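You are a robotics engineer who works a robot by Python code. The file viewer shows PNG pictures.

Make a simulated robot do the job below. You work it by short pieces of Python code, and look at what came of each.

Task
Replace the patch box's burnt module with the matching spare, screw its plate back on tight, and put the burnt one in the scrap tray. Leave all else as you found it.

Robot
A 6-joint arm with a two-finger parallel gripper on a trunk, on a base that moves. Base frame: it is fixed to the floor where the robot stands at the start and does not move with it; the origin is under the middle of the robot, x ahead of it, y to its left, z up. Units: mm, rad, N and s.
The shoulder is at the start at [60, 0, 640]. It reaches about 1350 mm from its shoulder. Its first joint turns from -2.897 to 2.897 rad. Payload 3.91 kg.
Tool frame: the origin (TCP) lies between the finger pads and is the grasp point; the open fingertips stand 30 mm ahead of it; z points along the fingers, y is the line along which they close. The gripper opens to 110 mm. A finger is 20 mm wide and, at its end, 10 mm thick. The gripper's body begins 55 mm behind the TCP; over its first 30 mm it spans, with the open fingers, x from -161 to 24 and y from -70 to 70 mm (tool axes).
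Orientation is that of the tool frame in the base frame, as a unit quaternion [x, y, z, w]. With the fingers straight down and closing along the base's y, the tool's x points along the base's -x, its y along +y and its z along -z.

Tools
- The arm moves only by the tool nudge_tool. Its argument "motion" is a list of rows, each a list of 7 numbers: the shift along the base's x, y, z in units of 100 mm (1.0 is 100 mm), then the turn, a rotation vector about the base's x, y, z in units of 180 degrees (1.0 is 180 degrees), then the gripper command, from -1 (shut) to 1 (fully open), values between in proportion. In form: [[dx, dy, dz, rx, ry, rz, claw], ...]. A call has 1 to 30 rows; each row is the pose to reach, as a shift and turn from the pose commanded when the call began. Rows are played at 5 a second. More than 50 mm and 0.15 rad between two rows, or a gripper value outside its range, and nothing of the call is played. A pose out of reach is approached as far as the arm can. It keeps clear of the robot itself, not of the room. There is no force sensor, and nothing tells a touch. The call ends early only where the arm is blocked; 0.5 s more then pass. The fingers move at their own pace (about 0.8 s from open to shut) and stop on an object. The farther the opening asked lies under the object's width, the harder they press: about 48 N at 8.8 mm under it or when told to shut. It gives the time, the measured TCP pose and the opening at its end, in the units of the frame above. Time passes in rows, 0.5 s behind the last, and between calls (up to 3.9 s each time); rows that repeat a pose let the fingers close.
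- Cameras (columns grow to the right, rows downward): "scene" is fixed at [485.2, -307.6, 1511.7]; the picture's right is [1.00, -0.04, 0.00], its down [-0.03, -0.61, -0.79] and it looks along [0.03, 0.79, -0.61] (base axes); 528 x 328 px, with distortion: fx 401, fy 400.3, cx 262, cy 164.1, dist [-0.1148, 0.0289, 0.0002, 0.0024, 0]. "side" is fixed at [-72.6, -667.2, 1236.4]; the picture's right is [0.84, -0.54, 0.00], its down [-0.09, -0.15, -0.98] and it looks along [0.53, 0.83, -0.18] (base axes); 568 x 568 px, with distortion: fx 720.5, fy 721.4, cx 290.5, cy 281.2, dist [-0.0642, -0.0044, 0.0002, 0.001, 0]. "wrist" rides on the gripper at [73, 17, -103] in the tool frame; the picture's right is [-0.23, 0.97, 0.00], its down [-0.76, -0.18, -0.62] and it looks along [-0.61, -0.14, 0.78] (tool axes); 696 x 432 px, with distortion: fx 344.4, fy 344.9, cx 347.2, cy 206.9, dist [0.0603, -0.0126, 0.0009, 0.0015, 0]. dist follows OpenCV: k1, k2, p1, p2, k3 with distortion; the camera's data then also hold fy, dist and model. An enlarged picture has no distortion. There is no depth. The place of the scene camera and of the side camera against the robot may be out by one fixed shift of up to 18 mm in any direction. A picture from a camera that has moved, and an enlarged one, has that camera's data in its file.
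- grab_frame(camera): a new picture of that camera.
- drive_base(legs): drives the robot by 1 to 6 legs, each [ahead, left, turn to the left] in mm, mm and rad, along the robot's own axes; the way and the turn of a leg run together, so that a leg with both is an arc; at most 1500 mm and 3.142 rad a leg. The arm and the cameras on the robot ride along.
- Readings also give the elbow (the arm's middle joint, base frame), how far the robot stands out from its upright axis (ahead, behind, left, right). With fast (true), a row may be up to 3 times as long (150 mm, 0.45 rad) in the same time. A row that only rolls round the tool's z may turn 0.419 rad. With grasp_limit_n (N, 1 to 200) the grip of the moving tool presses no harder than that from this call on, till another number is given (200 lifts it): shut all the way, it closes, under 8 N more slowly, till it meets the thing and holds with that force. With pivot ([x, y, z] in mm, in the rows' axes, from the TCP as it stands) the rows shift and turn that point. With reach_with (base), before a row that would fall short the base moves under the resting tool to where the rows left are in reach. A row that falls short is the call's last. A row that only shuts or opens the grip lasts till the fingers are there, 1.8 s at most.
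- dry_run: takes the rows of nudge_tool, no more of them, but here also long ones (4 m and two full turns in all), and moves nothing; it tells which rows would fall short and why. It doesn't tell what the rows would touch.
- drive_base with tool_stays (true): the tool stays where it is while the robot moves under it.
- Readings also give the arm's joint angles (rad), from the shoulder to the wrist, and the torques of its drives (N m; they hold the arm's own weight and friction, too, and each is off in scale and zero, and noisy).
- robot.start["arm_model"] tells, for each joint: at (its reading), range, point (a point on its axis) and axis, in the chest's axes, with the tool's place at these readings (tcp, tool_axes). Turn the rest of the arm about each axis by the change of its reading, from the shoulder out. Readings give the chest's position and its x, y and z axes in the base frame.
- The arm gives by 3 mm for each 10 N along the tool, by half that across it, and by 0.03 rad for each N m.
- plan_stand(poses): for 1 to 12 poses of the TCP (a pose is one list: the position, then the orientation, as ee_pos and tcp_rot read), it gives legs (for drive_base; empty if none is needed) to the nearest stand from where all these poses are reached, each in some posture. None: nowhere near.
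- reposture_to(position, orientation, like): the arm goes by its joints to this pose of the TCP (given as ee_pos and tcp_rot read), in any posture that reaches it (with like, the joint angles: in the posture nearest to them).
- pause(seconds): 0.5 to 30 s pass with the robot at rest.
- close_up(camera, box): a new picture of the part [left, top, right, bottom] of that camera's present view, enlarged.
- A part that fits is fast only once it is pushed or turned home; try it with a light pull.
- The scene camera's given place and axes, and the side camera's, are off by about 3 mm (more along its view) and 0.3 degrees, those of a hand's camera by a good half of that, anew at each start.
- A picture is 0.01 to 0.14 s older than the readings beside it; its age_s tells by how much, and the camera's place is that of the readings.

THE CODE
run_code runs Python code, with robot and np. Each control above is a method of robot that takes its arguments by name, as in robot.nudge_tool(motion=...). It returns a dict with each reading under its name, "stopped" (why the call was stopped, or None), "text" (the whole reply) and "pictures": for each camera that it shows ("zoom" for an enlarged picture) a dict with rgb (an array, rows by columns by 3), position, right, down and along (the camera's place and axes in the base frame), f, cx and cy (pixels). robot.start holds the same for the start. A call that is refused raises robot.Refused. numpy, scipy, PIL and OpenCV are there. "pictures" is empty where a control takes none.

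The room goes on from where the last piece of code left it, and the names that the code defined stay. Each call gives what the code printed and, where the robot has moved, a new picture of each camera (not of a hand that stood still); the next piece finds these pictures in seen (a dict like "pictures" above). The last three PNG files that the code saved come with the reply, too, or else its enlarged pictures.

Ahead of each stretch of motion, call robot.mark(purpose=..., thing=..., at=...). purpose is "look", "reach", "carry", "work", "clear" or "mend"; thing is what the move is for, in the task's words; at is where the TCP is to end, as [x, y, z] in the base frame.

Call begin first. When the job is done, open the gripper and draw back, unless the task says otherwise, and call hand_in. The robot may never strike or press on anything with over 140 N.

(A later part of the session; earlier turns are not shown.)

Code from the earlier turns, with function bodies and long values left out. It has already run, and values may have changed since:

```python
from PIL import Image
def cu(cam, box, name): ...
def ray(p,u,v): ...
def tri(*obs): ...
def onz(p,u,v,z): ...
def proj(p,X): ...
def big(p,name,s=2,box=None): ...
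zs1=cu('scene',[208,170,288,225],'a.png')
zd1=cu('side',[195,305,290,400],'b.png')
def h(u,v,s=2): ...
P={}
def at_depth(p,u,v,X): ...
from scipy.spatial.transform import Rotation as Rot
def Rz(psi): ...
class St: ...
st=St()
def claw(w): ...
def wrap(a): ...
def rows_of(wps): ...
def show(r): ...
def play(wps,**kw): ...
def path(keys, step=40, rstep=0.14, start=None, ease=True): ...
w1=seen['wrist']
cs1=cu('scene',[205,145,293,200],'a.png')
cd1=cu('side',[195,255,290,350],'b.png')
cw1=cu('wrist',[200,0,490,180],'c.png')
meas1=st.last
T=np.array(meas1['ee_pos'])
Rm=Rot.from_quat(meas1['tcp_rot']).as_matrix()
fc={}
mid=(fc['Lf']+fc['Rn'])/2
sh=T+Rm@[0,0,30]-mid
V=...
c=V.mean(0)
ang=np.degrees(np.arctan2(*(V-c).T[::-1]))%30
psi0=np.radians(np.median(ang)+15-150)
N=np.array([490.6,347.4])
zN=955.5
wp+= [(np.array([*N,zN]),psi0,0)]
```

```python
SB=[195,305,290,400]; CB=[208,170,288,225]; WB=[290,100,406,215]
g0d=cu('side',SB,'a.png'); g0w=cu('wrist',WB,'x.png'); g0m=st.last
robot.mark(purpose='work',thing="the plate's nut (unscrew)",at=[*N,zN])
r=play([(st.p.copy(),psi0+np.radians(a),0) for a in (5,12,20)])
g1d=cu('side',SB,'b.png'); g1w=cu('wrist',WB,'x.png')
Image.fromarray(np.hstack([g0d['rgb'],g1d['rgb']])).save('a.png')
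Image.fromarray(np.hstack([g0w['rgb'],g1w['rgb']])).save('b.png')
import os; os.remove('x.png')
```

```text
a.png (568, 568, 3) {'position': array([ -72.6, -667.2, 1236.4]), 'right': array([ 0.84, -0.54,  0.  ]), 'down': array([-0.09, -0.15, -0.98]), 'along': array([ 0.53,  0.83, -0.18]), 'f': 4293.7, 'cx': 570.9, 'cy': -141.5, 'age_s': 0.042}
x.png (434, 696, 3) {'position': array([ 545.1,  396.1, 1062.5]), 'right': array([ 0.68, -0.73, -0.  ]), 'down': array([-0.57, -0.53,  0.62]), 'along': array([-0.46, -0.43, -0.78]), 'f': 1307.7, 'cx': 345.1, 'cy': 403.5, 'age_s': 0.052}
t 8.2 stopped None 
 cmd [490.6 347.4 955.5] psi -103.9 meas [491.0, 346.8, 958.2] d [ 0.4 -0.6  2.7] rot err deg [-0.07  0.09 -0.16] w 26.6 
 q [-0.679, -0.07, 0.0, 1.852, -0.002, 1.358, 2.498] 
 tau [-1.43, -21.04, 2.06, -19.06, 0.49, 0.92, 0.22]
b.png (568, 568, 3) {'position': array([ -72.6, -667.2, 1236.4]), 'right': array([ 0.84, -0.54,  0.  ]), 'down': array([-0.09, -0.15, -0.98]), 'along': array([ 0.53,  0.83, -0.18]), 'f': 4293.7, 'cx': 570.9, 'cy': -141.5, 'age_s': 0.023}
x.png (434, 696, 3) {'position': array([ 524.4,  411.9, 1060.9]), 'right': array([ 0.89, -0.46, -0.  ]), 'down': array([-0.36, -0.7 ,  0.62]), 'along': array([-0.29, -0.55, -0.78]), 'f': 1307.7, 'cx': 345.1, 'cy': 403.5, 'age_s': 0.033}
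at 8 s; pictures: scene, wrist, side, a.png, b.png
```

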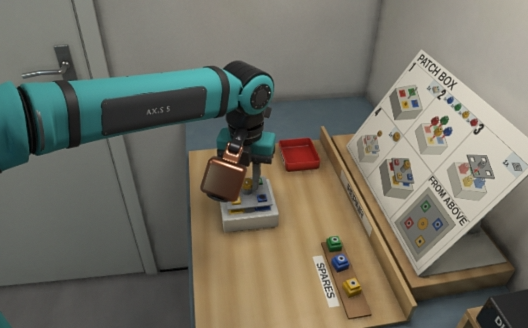

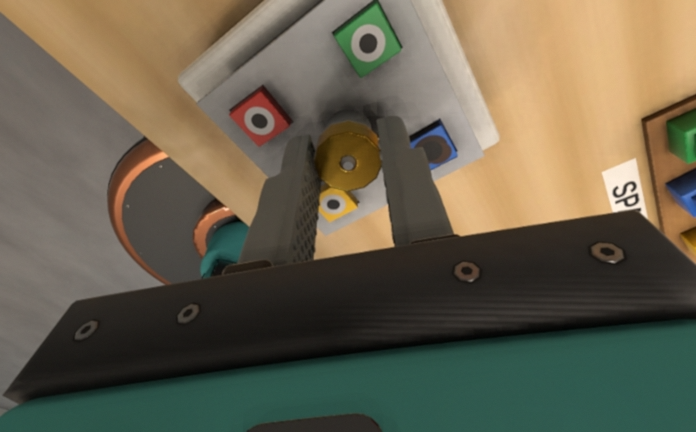

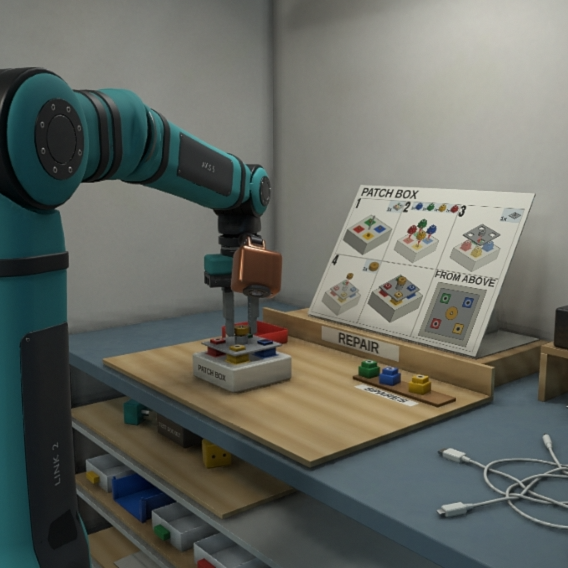

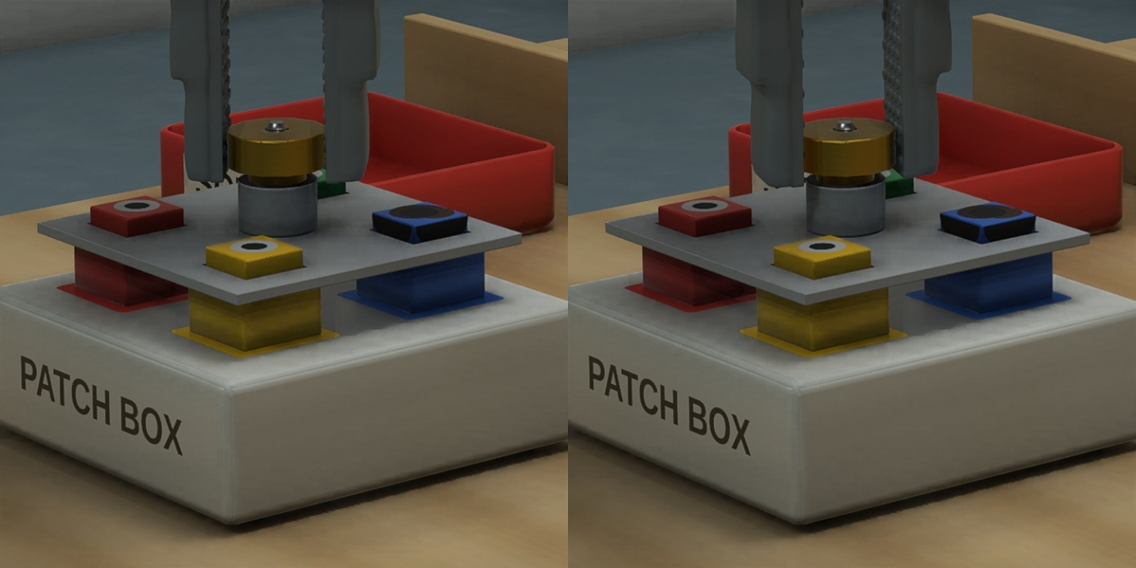

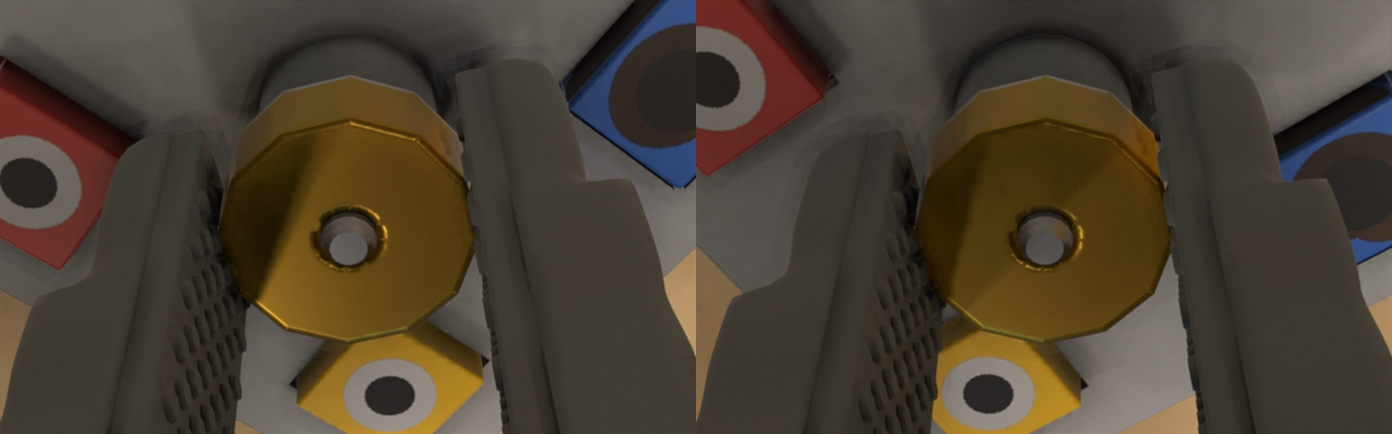

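```python
def roll(psi1,w,step=0.33,z1=None):
    d=psi1-st.psi; n=max(2,int(np.ceil(abs(d)/step+0.9)))
    wts=np.ones(n); 
    if n>=3: wts[0]=0.55;wts[-1]=0.55
    t=np.cumsum(wts)/wts.sum()
    z1=st.p[2] if z1 is None else z1
    return [(np.array([st.p[0],st.p[1],st.p[2]+(z1-st.p[2])*x]),st.psi+d*x,w) for x in t]
def cu(cam, box, name=None):
    p=robot.close_up(camera=cam, box=box)['pictures']['zoom']
    if name: Image.fromarray(p['rgb']).save(name)
    return p
def sbs(name,*ps): Image.fromarray(np.hstack([p['rgb'] for p in ps])).save(name)
r=play(roll(psi0+np.radians(330),0))
g2d=cu('side',SB); g2w=cu('wrist',WB)
sbs('a.png',g0d,g2d); sbs('b.png',g0w,g2w)
```

```text
t 12.3 stopped None 
 cmd [490.6 347.4 955.5] psi 206.1 meas [490.7, 345.9, 958.4] d [ 0.1 -1.5  2.9] rot err deg [ 0.14 -0.09  0.25] w 26.6 
 q [-0.677, -0.072, 0.0, 1.852, 0.0, 1.354, -2.923] 
 tau [-0.92, -19.52, 1.26, -17.45, 0.52, 0.97, 0.31]
at 12 s; pictures: scene, wrist, side, a.png, b.png
```

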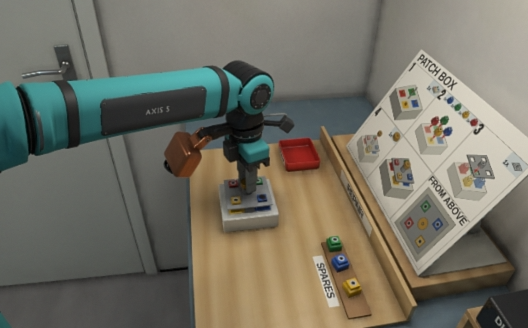

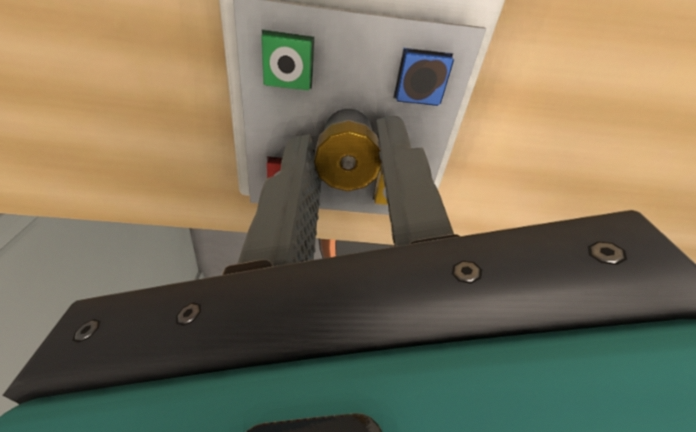

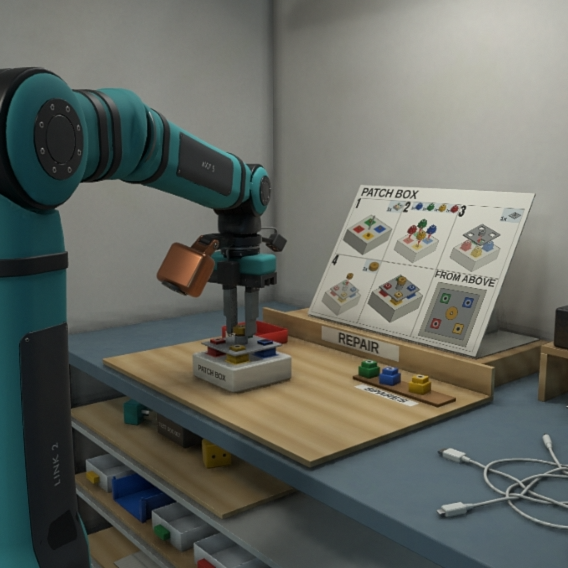

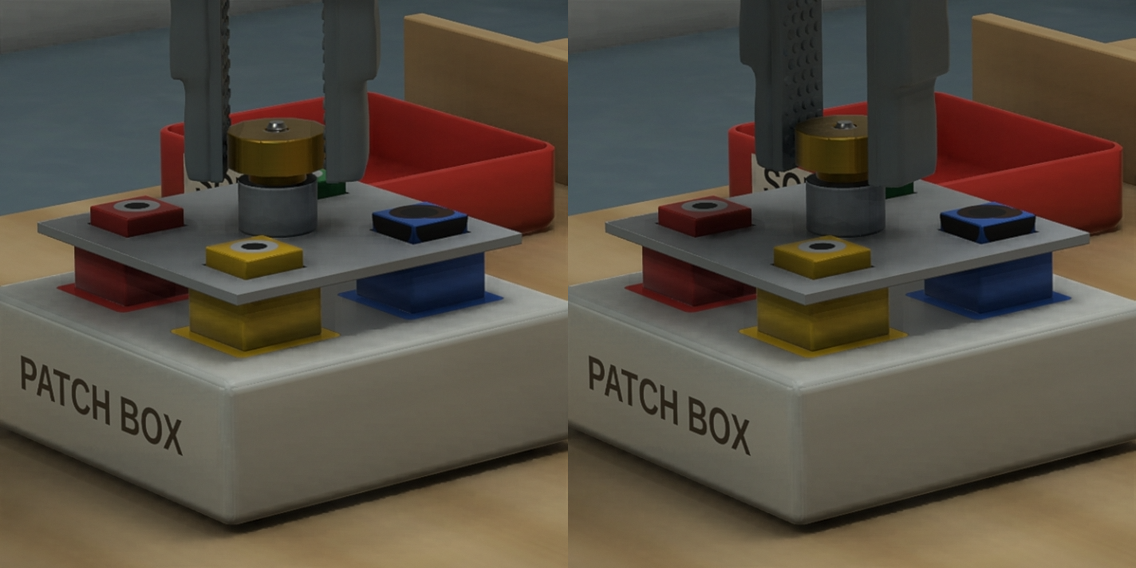

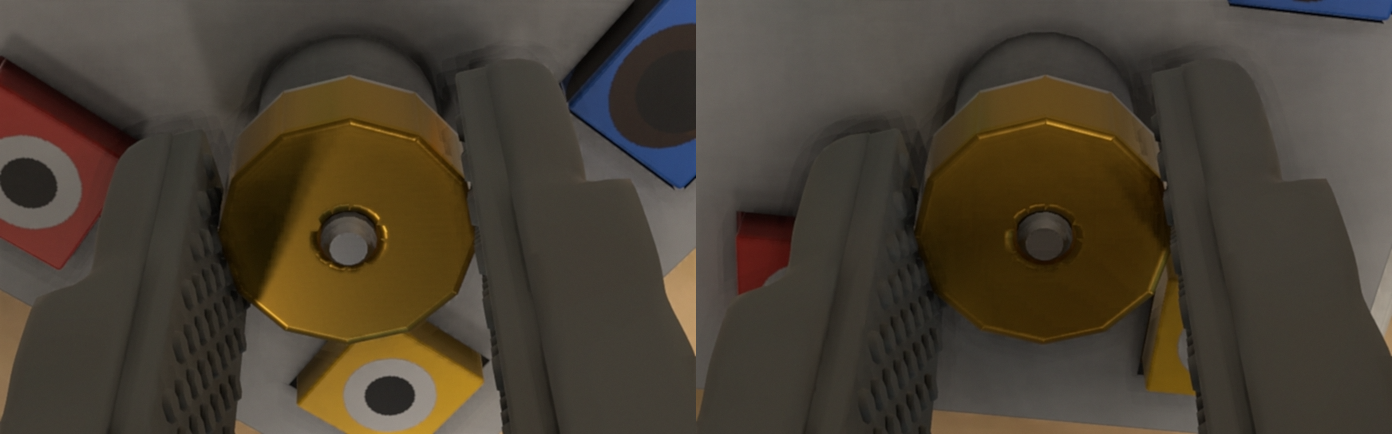

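```python
def crops(name,ps,box,s=4):
    ims=[np.array(Image.fromarray(p['rgb']).crop(box).resize(((box[2]-box[0])*s,(box[3]-box[1])*s),Image.BICUBIC)) for p in ps]
    Image.fromarray(np.hstack(ims)).save(name)
robot.mark(purpose='work',thing="the plate's nut (light pull)",at=[*N,zN+2.5])
r=play([(np.array([*N,zN+2.5]),st.psi,0)])
g3d=cu('side',SB); g3w=cu('wrist',WB)
crops('a.png',[g0d,g2d,g3d],(210,100,340,245),4); sbs('b.png',g2d,g3d)
```

```text
t 12.8 stopped None 
 cmd [490.6 347.4 958. ] psi 206.1 meas [490.7, 345.9, 958.4] d [ 0.1 -1.5  0.4] rot err deg [ 0.14 -0.09  0.25] w 26.6 
 q [-0.677, -0.072, 0.0, 1.852, 0.0, 1.354, -2.925] 
 tau [-1.39, -22.89, 1.91, -20.47, 0.56, 0.83, 0.17]
at 13 s; pictures: scene, wrist, side, a.png, b.png
```

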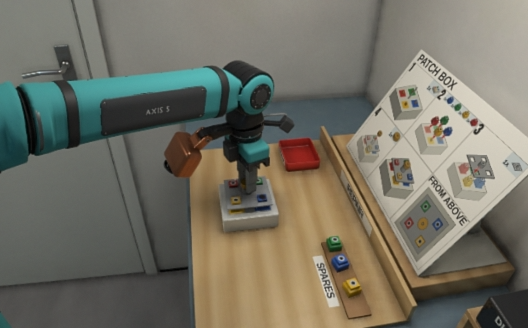

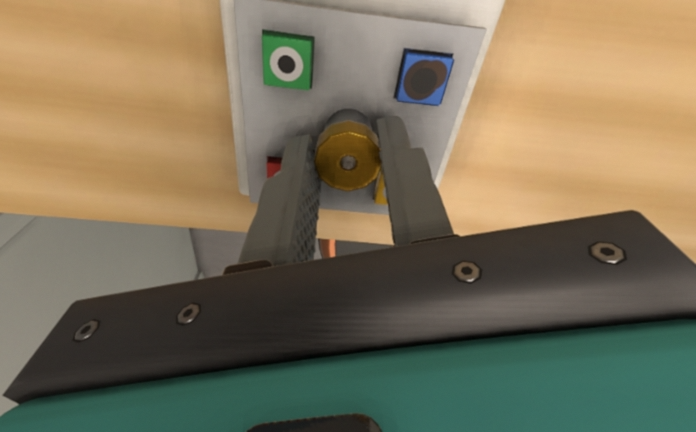

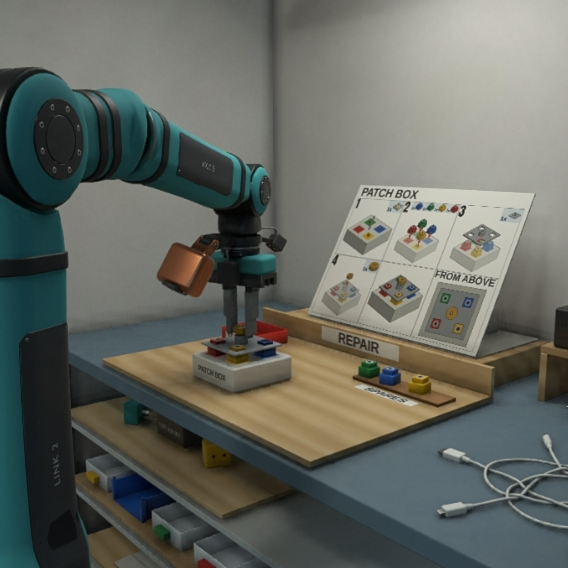

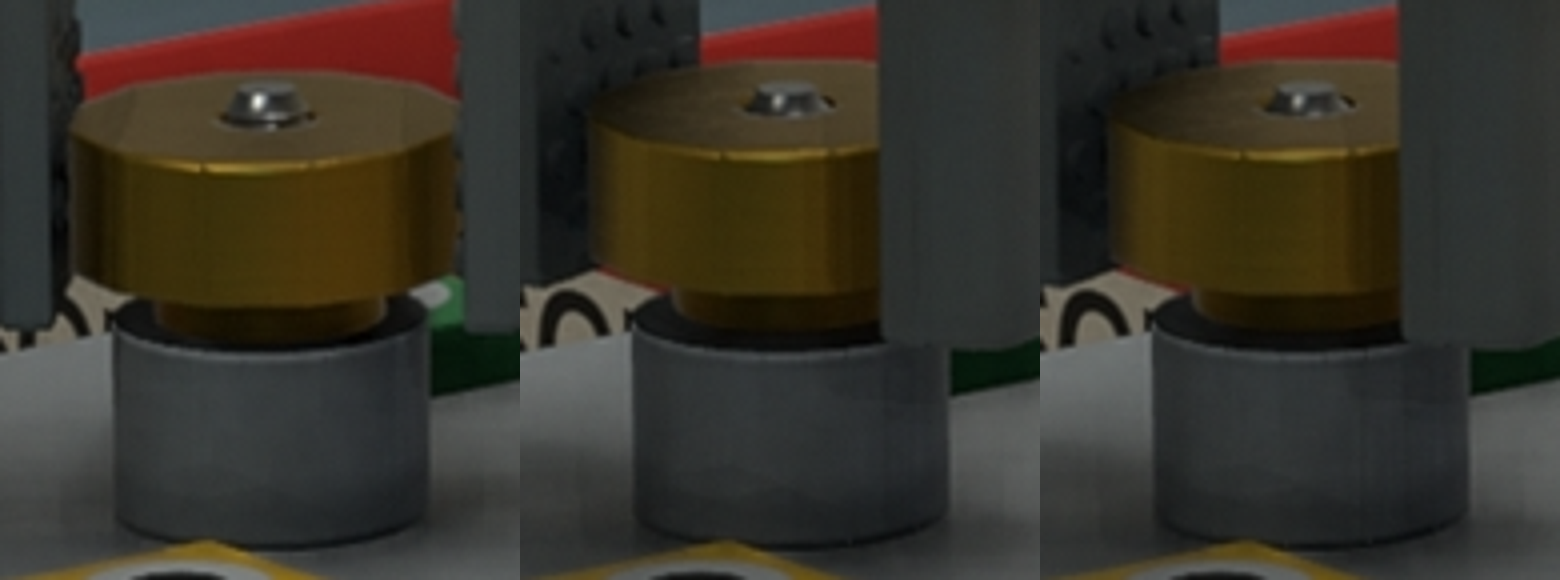

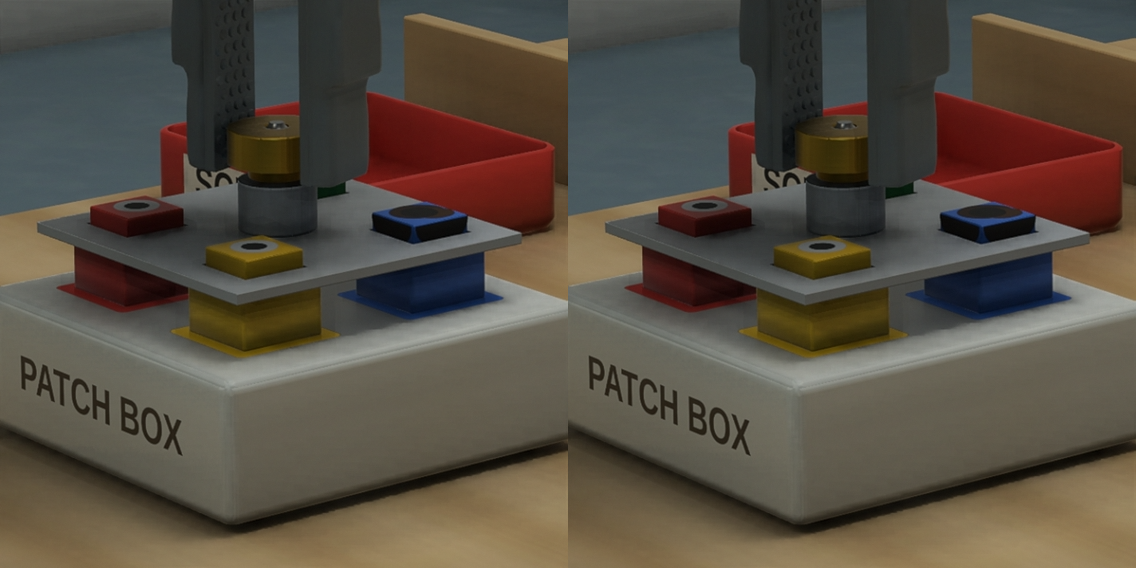

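```python
import cv2
def shift_of(p0,p1,box,m=25,up=4):
    a=cv2.cvtColor(p0['rgb'],cv2.COLOR_RGB2LAB).astype(np.float32); b=cv2.cvtColor(p1['rgb'],cv2.COLOR_RGB2LAB).astype(np.float32)
    l,t,r_,bt=box
    A=cv2.resize(a[t:bt,l:r_],None,fx=up,fy=up,interpolation=cv2.INTER_CUBIC)
    B=cv2.resize(b[t-m:bt+m,l-m:r_+m],None,fx=up,fy=up,interpolation=cv2.INTER_CUBIC)
    res=cv2.matchTemplate(B,A,cv2.TM_CCOEFF_NORMED); _,mx,_,loc=cv2.minMaxLoc(res)
    return loc[0]/up-m,loc[1]/up-m,round(mx,3)
NB=(238,130,262,180)
print(shift_of(g2d,g0d,NB),shift_of(g2d,g3d,NB))
psiA=psi0; psiB=psi0+np.radians(330)
def unscrew(rise):
    z=zN+rise
    robot.mark(purpose='work',thing="the plate's nut (unscrew)",at=[*N,z+2.3])
    wp=[(np.array([*N,z]),st.psi,37),(np.array([*N,z]),st.psi,37)]
    n=15; t=np.cumsum([.6]+[1]*(n-2)+[.6]); t/=t[-1]; 
    n=16; t=np.cumsum([.6]+[1]*(n-2)+[.6]); t/=t[-1]
    wp+=[(np.array([*N,z]),psiB+(psiA-psiB)*x,37) for x in t]
    wp+=[(np.array([*N,z]),psiA,0)]
    r=play(wp)
    if r['stopped'] or not 25.5<r['gripper_width']<28.5: return None
    wp=[(np.array([*N,z+2.3]),psiA+0.12,0)]
    n=16; t=np.cumsum([.8]+[1]*(n-2)+[.6]); t/=t[-1]
    wp+=[(np.array([*N,z+2.3]),psiA+0.12+(psiB-psiA-0.12)*x,0) for x in t]
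    r=play(wp)
    return cu('side',SB)
g4d=unscrew(0.8)
print(shift_of(g2d,g4d,NB))
crops('a.png',[g0d,g2d,g4d],(210,80,340,245),4)
```

```text
(-1.25, 1.75, 0.556) (0.0, 0.0, 0.994)
t 17.3 stopped None 
 cmd [490.6 347.4 956.3] psi -123.9 meas [490.5, 345.8, 957.9] d [-0.1 -1.6  1.6] rot err deg [-0.1  -0.05  0.1 ] w 24.9 
 q [-0.679, -0.07, 0.0, 1.852, -0.002, 1.358, 2.841] 
 tau [0.02, -21.16, 1.93, -20.18, 0.25, 0.64, 0.18]
Traceback (most recent call last):
  File "code15", line 29, in <module>
    print(shift_of(g2d,g4d,NB))
          ~~~~~~~~^^^^^^^^^^^^
  File "code15", line 4, in shift_of
    a=cv2.cvtColor(p0['rgb'],cv2.COLOR_RGB2LAB).astype(np.float32); b=cv2.cvtColor(p1['rgb'],cv2.COLOR_RGB2LAB).astype(np.float32)
                                                                                   ~~^^^^^^^
TypeError: 'NoneType' object is not subscriptable
at 17 s; pictures: scene, wrist, side
```

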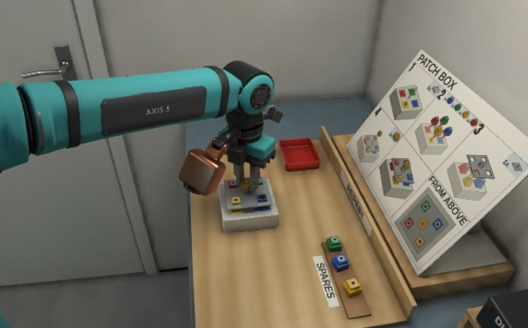

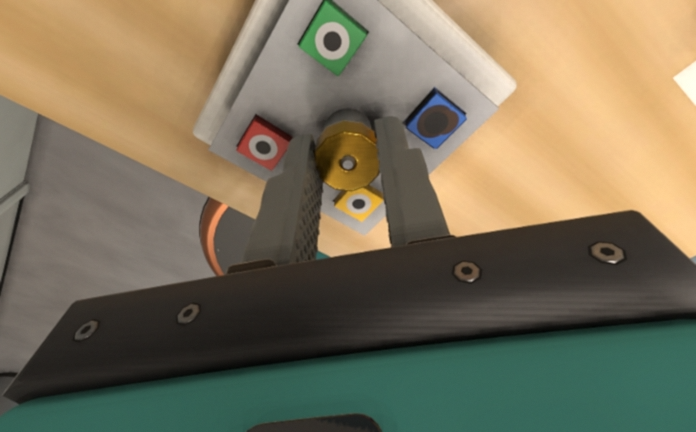

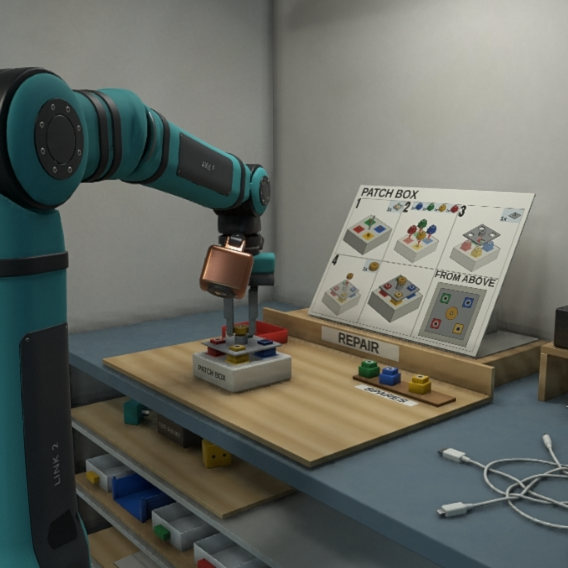

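```python
g4d=cu('side',SB); g4w=cu('wrist',WB)
crops('a.png',[g0d,g4d],(170,60,390,245),3); sbs('b.png',g0w,g4w)
```

```text
at 17 s; pictures: a.png, b.png
```

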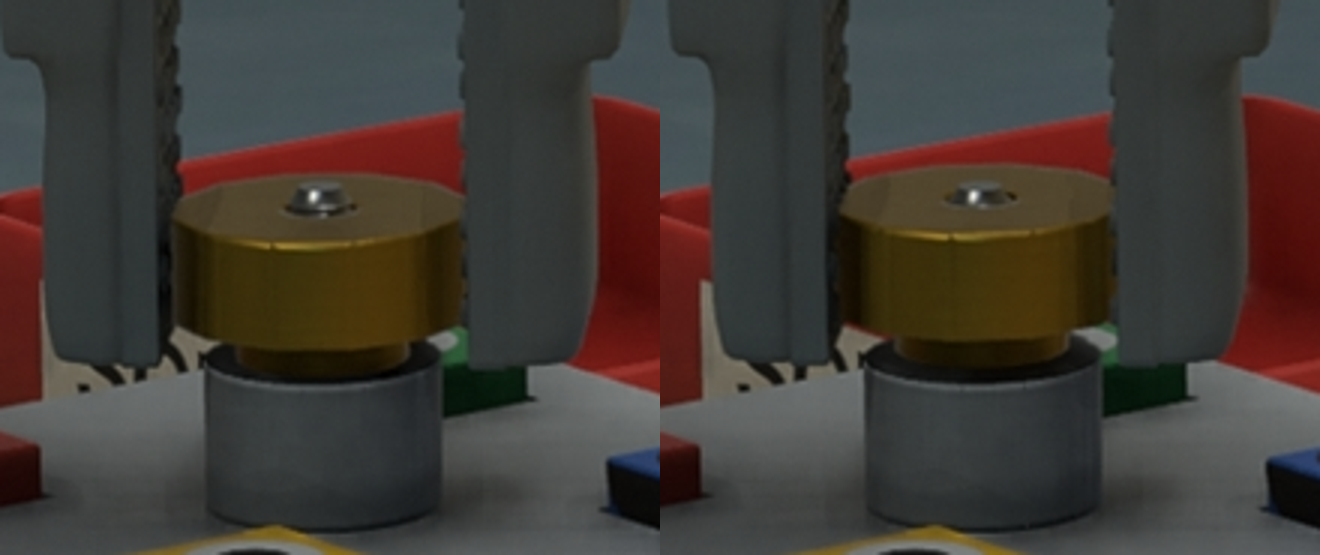

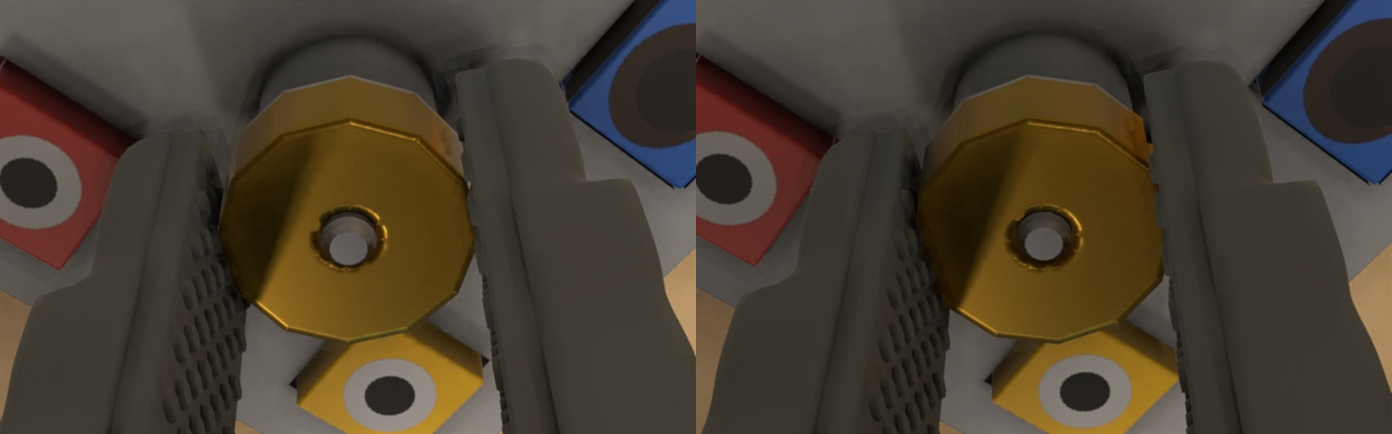

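```python
def turn_out(z):
    wp=[(np.array([*N,z]),psiA+0.12,0)]
    n=16; t=np.cumsum([.8]+[1]*(n-2)+[.6]); t/=t[-1]
    wp+=[(np.array([*N,z]),psiA+0.12+(psiB-psiA-0.12)*x,0) for x in t]
    return play(wp)
def regrip(z,p_from,p_to):
    wp=[(np.array([*N,z]),st.psi,37),(np.array([*N,z]),st.psi,37)]
    n=16; t=np.cumsum([.6]+[1]*(n-2)+[.6]); t/=t[-1]
    wp+=[(np.array([*N,z]),p_from+(p_to-p_from)*x,37) for x in t]
    wp+=[(np.array([*N,z]),p_to,36),(np.array([*N,z]),p_to,0)]
    return play(wp)
r=turn_out(zN+0.8+2.5)
g5d=cu('side',SB); g5w=cu('wrist',WB)
print(shift_of(g2d,g5d,NB))
crops('a.png',[g0d,g2d,g5d],(210,80,340,245),4); sbs('b.png',g2w,g5w)
```

```text
t 21.3 stopped None 
 cmd [490.6 347.4 958.8] psi 206.1 meas [490.2, 345.3, 959.1] d [-0.4 -2.1  0.3] rot err deg [0.2  0.16 0.25] w 25.1 
 q [-0.677, -0.072, 0.0, 1.852, 0.003, 1.358, -2.923] 
 tau [2.66, -21.32, 1.87, -24.95, -0.42, -0.4, 0.15]
(-1.5, -0.75, 0.86)
at 21 s; pictures: scene, wrist, side, a.png, b.png
```

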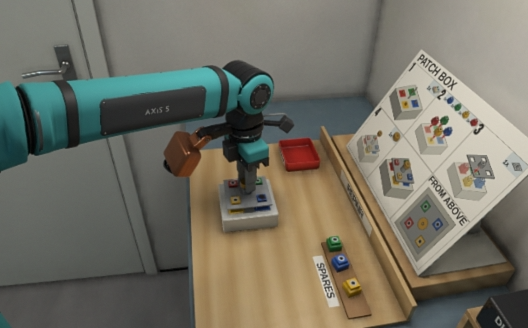

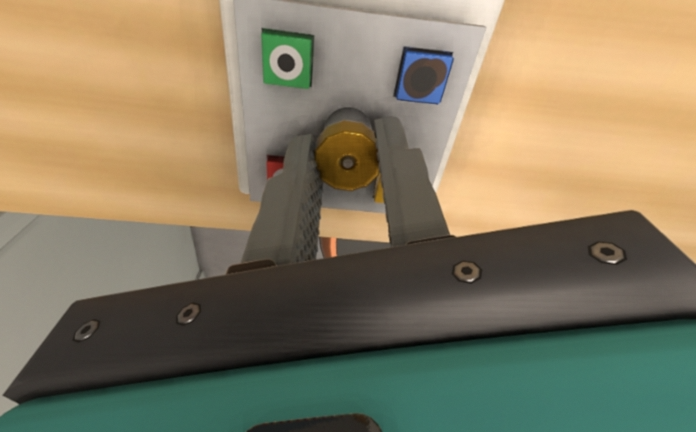

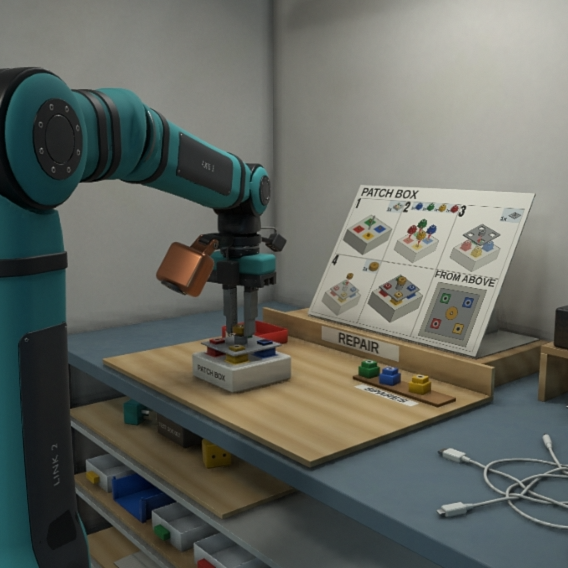

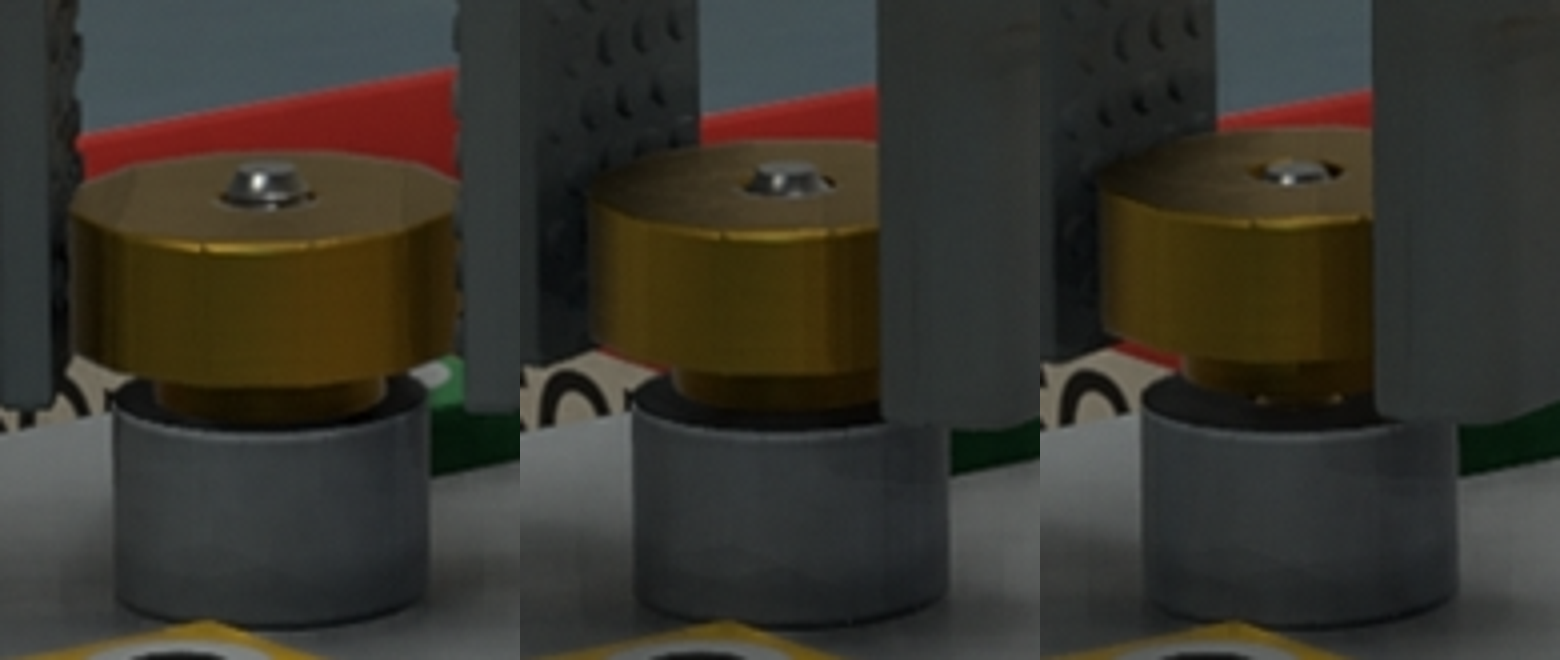

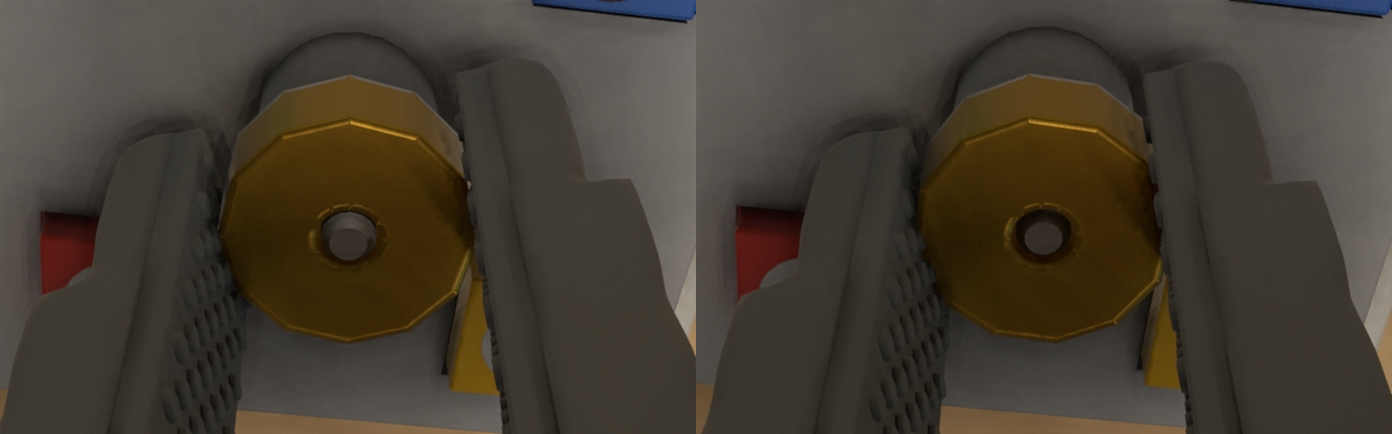

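```python
g5s=cu('scene',CB)
for nm,b in {'redmod':(85,195,190,235),'yelmod':(200,230,310,300),'label':(26,350,190,460),'bluemod':(365,200,520,300)}.items():
    print(nm,shift_of(zd1,g5d,b,m=12))
for nm,b in {'yelmod':(150,150,240,215),'bluemod':(305,135,420,215),'corner':(100,260,160,312),'corner2':(410,230,470,300)}.items():
    print(nm,shift_of(zs1,g5s,b,m=12))
sbs('a.png',zd1,g5d); sbs('b.png',zs1,g5s)
```

```text
redmod (-5.25, 0.5, 0.844)
yelmod (-6.0, 0.75, 0.866)
label (-6.0, 0.0, 0.974)
bluemod (-5.5, 0.25, 0.991)
yelmod (-4.0, -1.0, 0.856)
bluemod (-4.0, -1.0, 0.983)
corner (-4.25, -1.75, 0.987)
corner2 (-4.0, -1.25, 0.996)
at 21 s; pictures: a.png, b.png
```

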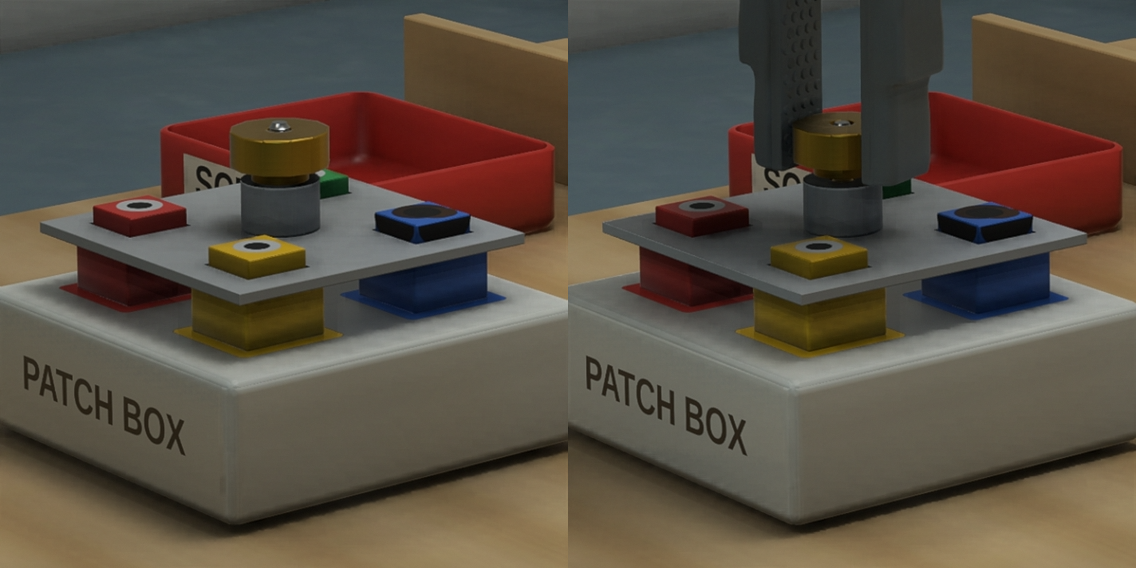

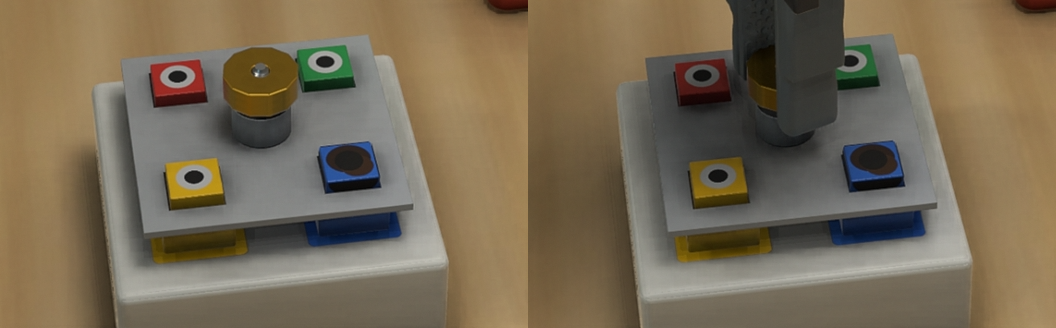

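```python
def stroke_out(rise):
    z=zN+rise
    robot.mark(purpose='work',thing="the plate's nut (unscrew)",at=[*N,z+3])
    r=regrip(z,psiB,psiA)
    if r['stopped'] or not 23.5<r['gripper_width']<28.5: return None
    n=17; t=np.cumsum([.5]+[1]*(n-2)+[.6]); t/=t[-1]
    wp=[(np.array([*N,z]),psiA+(psiB-psiA)*x,0) for x in t]
    wp+=[(np.array([*N,z+3.0]),psiB,0)]
    play(wp)
    return cu('side',SB)
g6d=stroke_out(1.6); g6w=cu('wrist',WB)
print(shift_of(zd1,g6d,(26,350,190,460),m=12))
crops('a.png',[g2d,g5d,g6d],(210,80,340,245),4); sbs('b.png',g5w,g6w)
```

```text
t 26.0 stopped None 
 cmd [490.6 347.4 957.1] psi -123.9 meas [490.7, 345.8, 958.8] d [ 0.1 -1.6  1.7] rot err deg [-0.26 -0.01 -0.15] w 26.1 
 q [-0.681, -0.07, 0.0, 1.85, -0.003, 1.361, 2.845] 
 tau [0.5, -21.23, 2.48, -20.41, -0.13, 0.37, 0.17]
t 30.1 stopped None 
 cmd [490.6 347.4 960.1] psi 206.1 meas [490.9, 344.7, 958.7] d [ 0.3 -2.7 -1.4] rot err deg [-0.19  0.31  0.38] w 26.4 
 q [-0.677, -0.07, 0.0, 1.848, -0.002, 1.363, -2.925] 
 tau [2.57, -24.96, 1.51, -23.59, -0.56, 0.75, 0.18]
(-5.0, 0.25, 0.981)
at 30 s; pictures: scene, wrist, side, a.png, b.png
```

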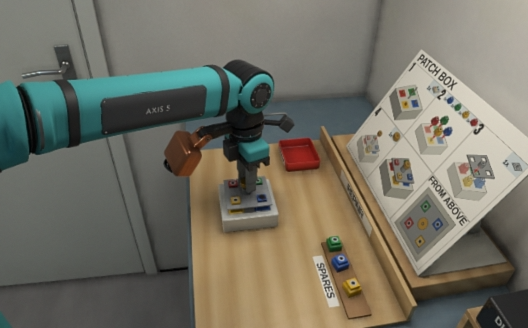

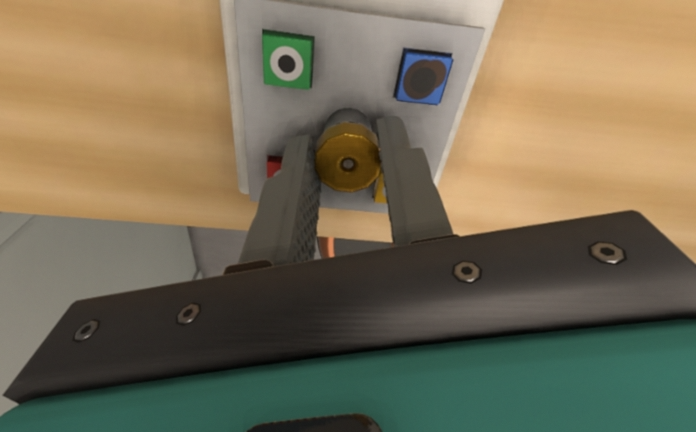

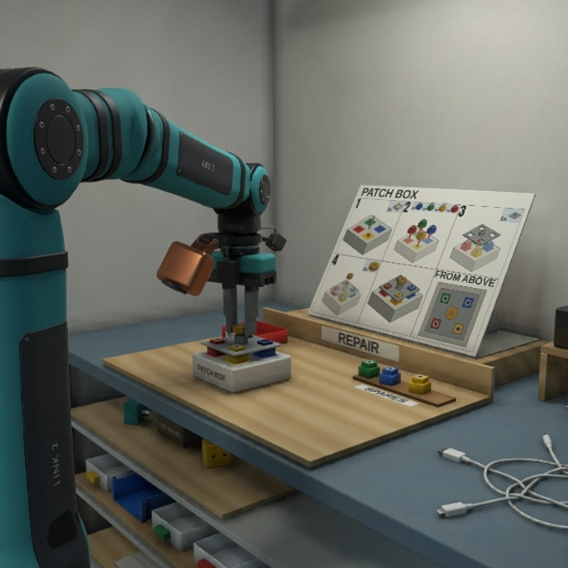

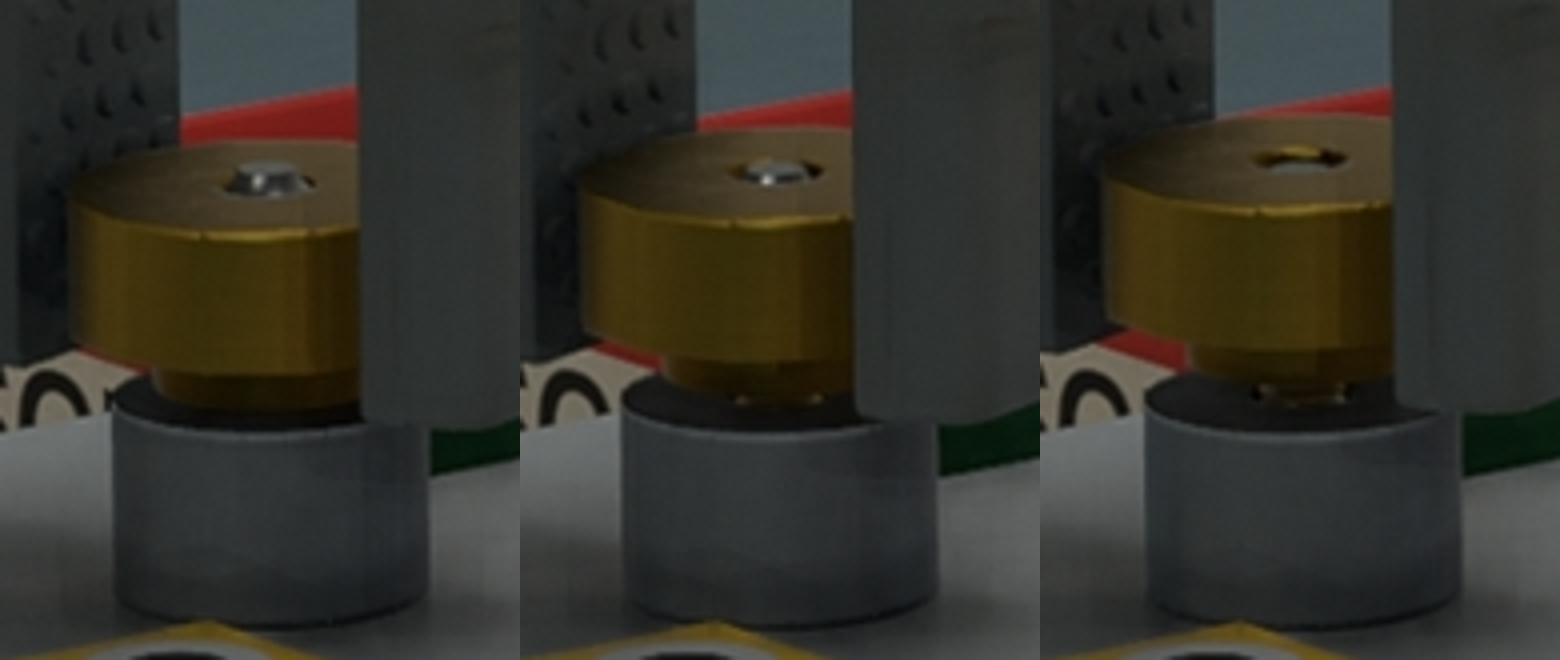

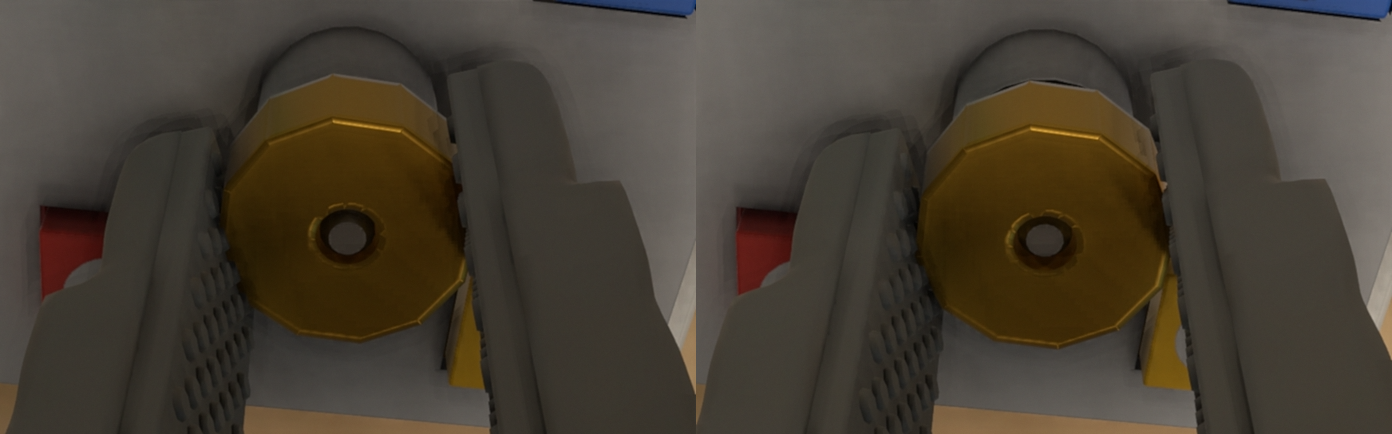

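```python
def nut_edge(p,cols=(255,290),rows=(95,150)):
    # row of the bright front rim of the nut
    a=p['rgb'].astype(float)[rows[0]:rows[1],cols[0]:cols[1]]
    v=(a[...,0]+a[...,1]-2*a[...,2]).mean(1)
    g=np.gradient(v); i=int(np.argmax(g)); 
    return rows[0]+i+0.5*(g[i-1]-g[i+1])/(g[i-1]-2*g[i]+g[i+1])
e0=nut_edge(g0d)
print([round((e0-nut_edge(g))*0.284,2) for g in (g0d,g2d,g5d,g6d)])
hist=[g6d]; rise=2.45
```

```text
[np.float64(0.0), np.float64(0.87), np.float64(1.84), np.float64(2.7)]
at 30 s; pictures: none, as the robot has not moved
```

```python
rise=2.7
def loop_out(nmax):
    global rise
    for i in range(nmax):
        g=stroke_out(rise)
        if g is None: print('grip odd'); break
        hist.append(g)
        nr=(e0-nut_edge(g,rows=(75,150)))*0.284
        bs=shift_of(zd1,g,(26,350,190,460),m=12)
        print('RISE',round(nr,2),'box',bs)
        d=nr-rise; rise=nr
        if not 0.6<d<1.3 or abs(bs[1])>2 or abs(bs[0])>10: break
    crops('a.png',hist[-3:],(210,60,340,245),4)
loop_out(3)
```

```text
t 34.8 stopped None 
 cmd [490.6 347.4 958.2] psi -123.9 meas [490.2, 345.2, 959.3] d [-0.4 -2.2  1.1] rot err deg [-0.26  0.25 -0.15] w 26.4 
 q [-0.679, -0.07, 0.0, 1.848, -0.002, 1.367, 2.847] 
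 tau [0.39, -19.56, 1.86, -19.4, 0.05, 0.26, 0.14]
t 38.8 stopped None 
 cmd [490.6 347.4 961.2] psi 206.1 meas [490.3, 346.0, 961.0] d [-0.3 -1.4 -0.2] rot err deg [-0.08  0.33  0.25] w 26.4 
 q [-0.677, -0.07, 0.0, 1.845, 0.003, 1.368, -2.923] 
 tau [0.24, -20.65, 1.64, -24.91, -0.16, -0.77, 0.24]
RISE 3.7 box (-5.0, 0.25, 0.978)
t 43.6 stopped None 
 cmd [490.6 347.4 959.2] psi -123.9 meas [490.0, 346.4, 961.3] d [-0.6 -1.   2.1] rot err deg [-0.11  0.2   0.  ] w 25.3 
 q [-0.681, -0.07, 0.0, 1.847, -0.002, 1.367, 2.841] 
 tau [0.66, -21.53, 1.8, -22.09, 0.09, 0.19, 0.06]
t 47.6 stopped None 
 cmd [490.6 347.4 962.2] psi 206.1 meas [490.4, 345.2, 964.4] d [-0.2 -2.2  2.2] rot err deg [ 0.27 -0.17  0.13] w 24.8 
 q [-0.677, -0.073, 0.0, 1.845, 0.002, 1.365, -2.922] 
 tau [1.36, -20.5, 1.9, -21.81, -0.15, 0.2, 0.21]
RISE 5.96 box (-6.5, 0.25, 0.982)
at 48 s; pictures: scene, wrist, side, a.png
```

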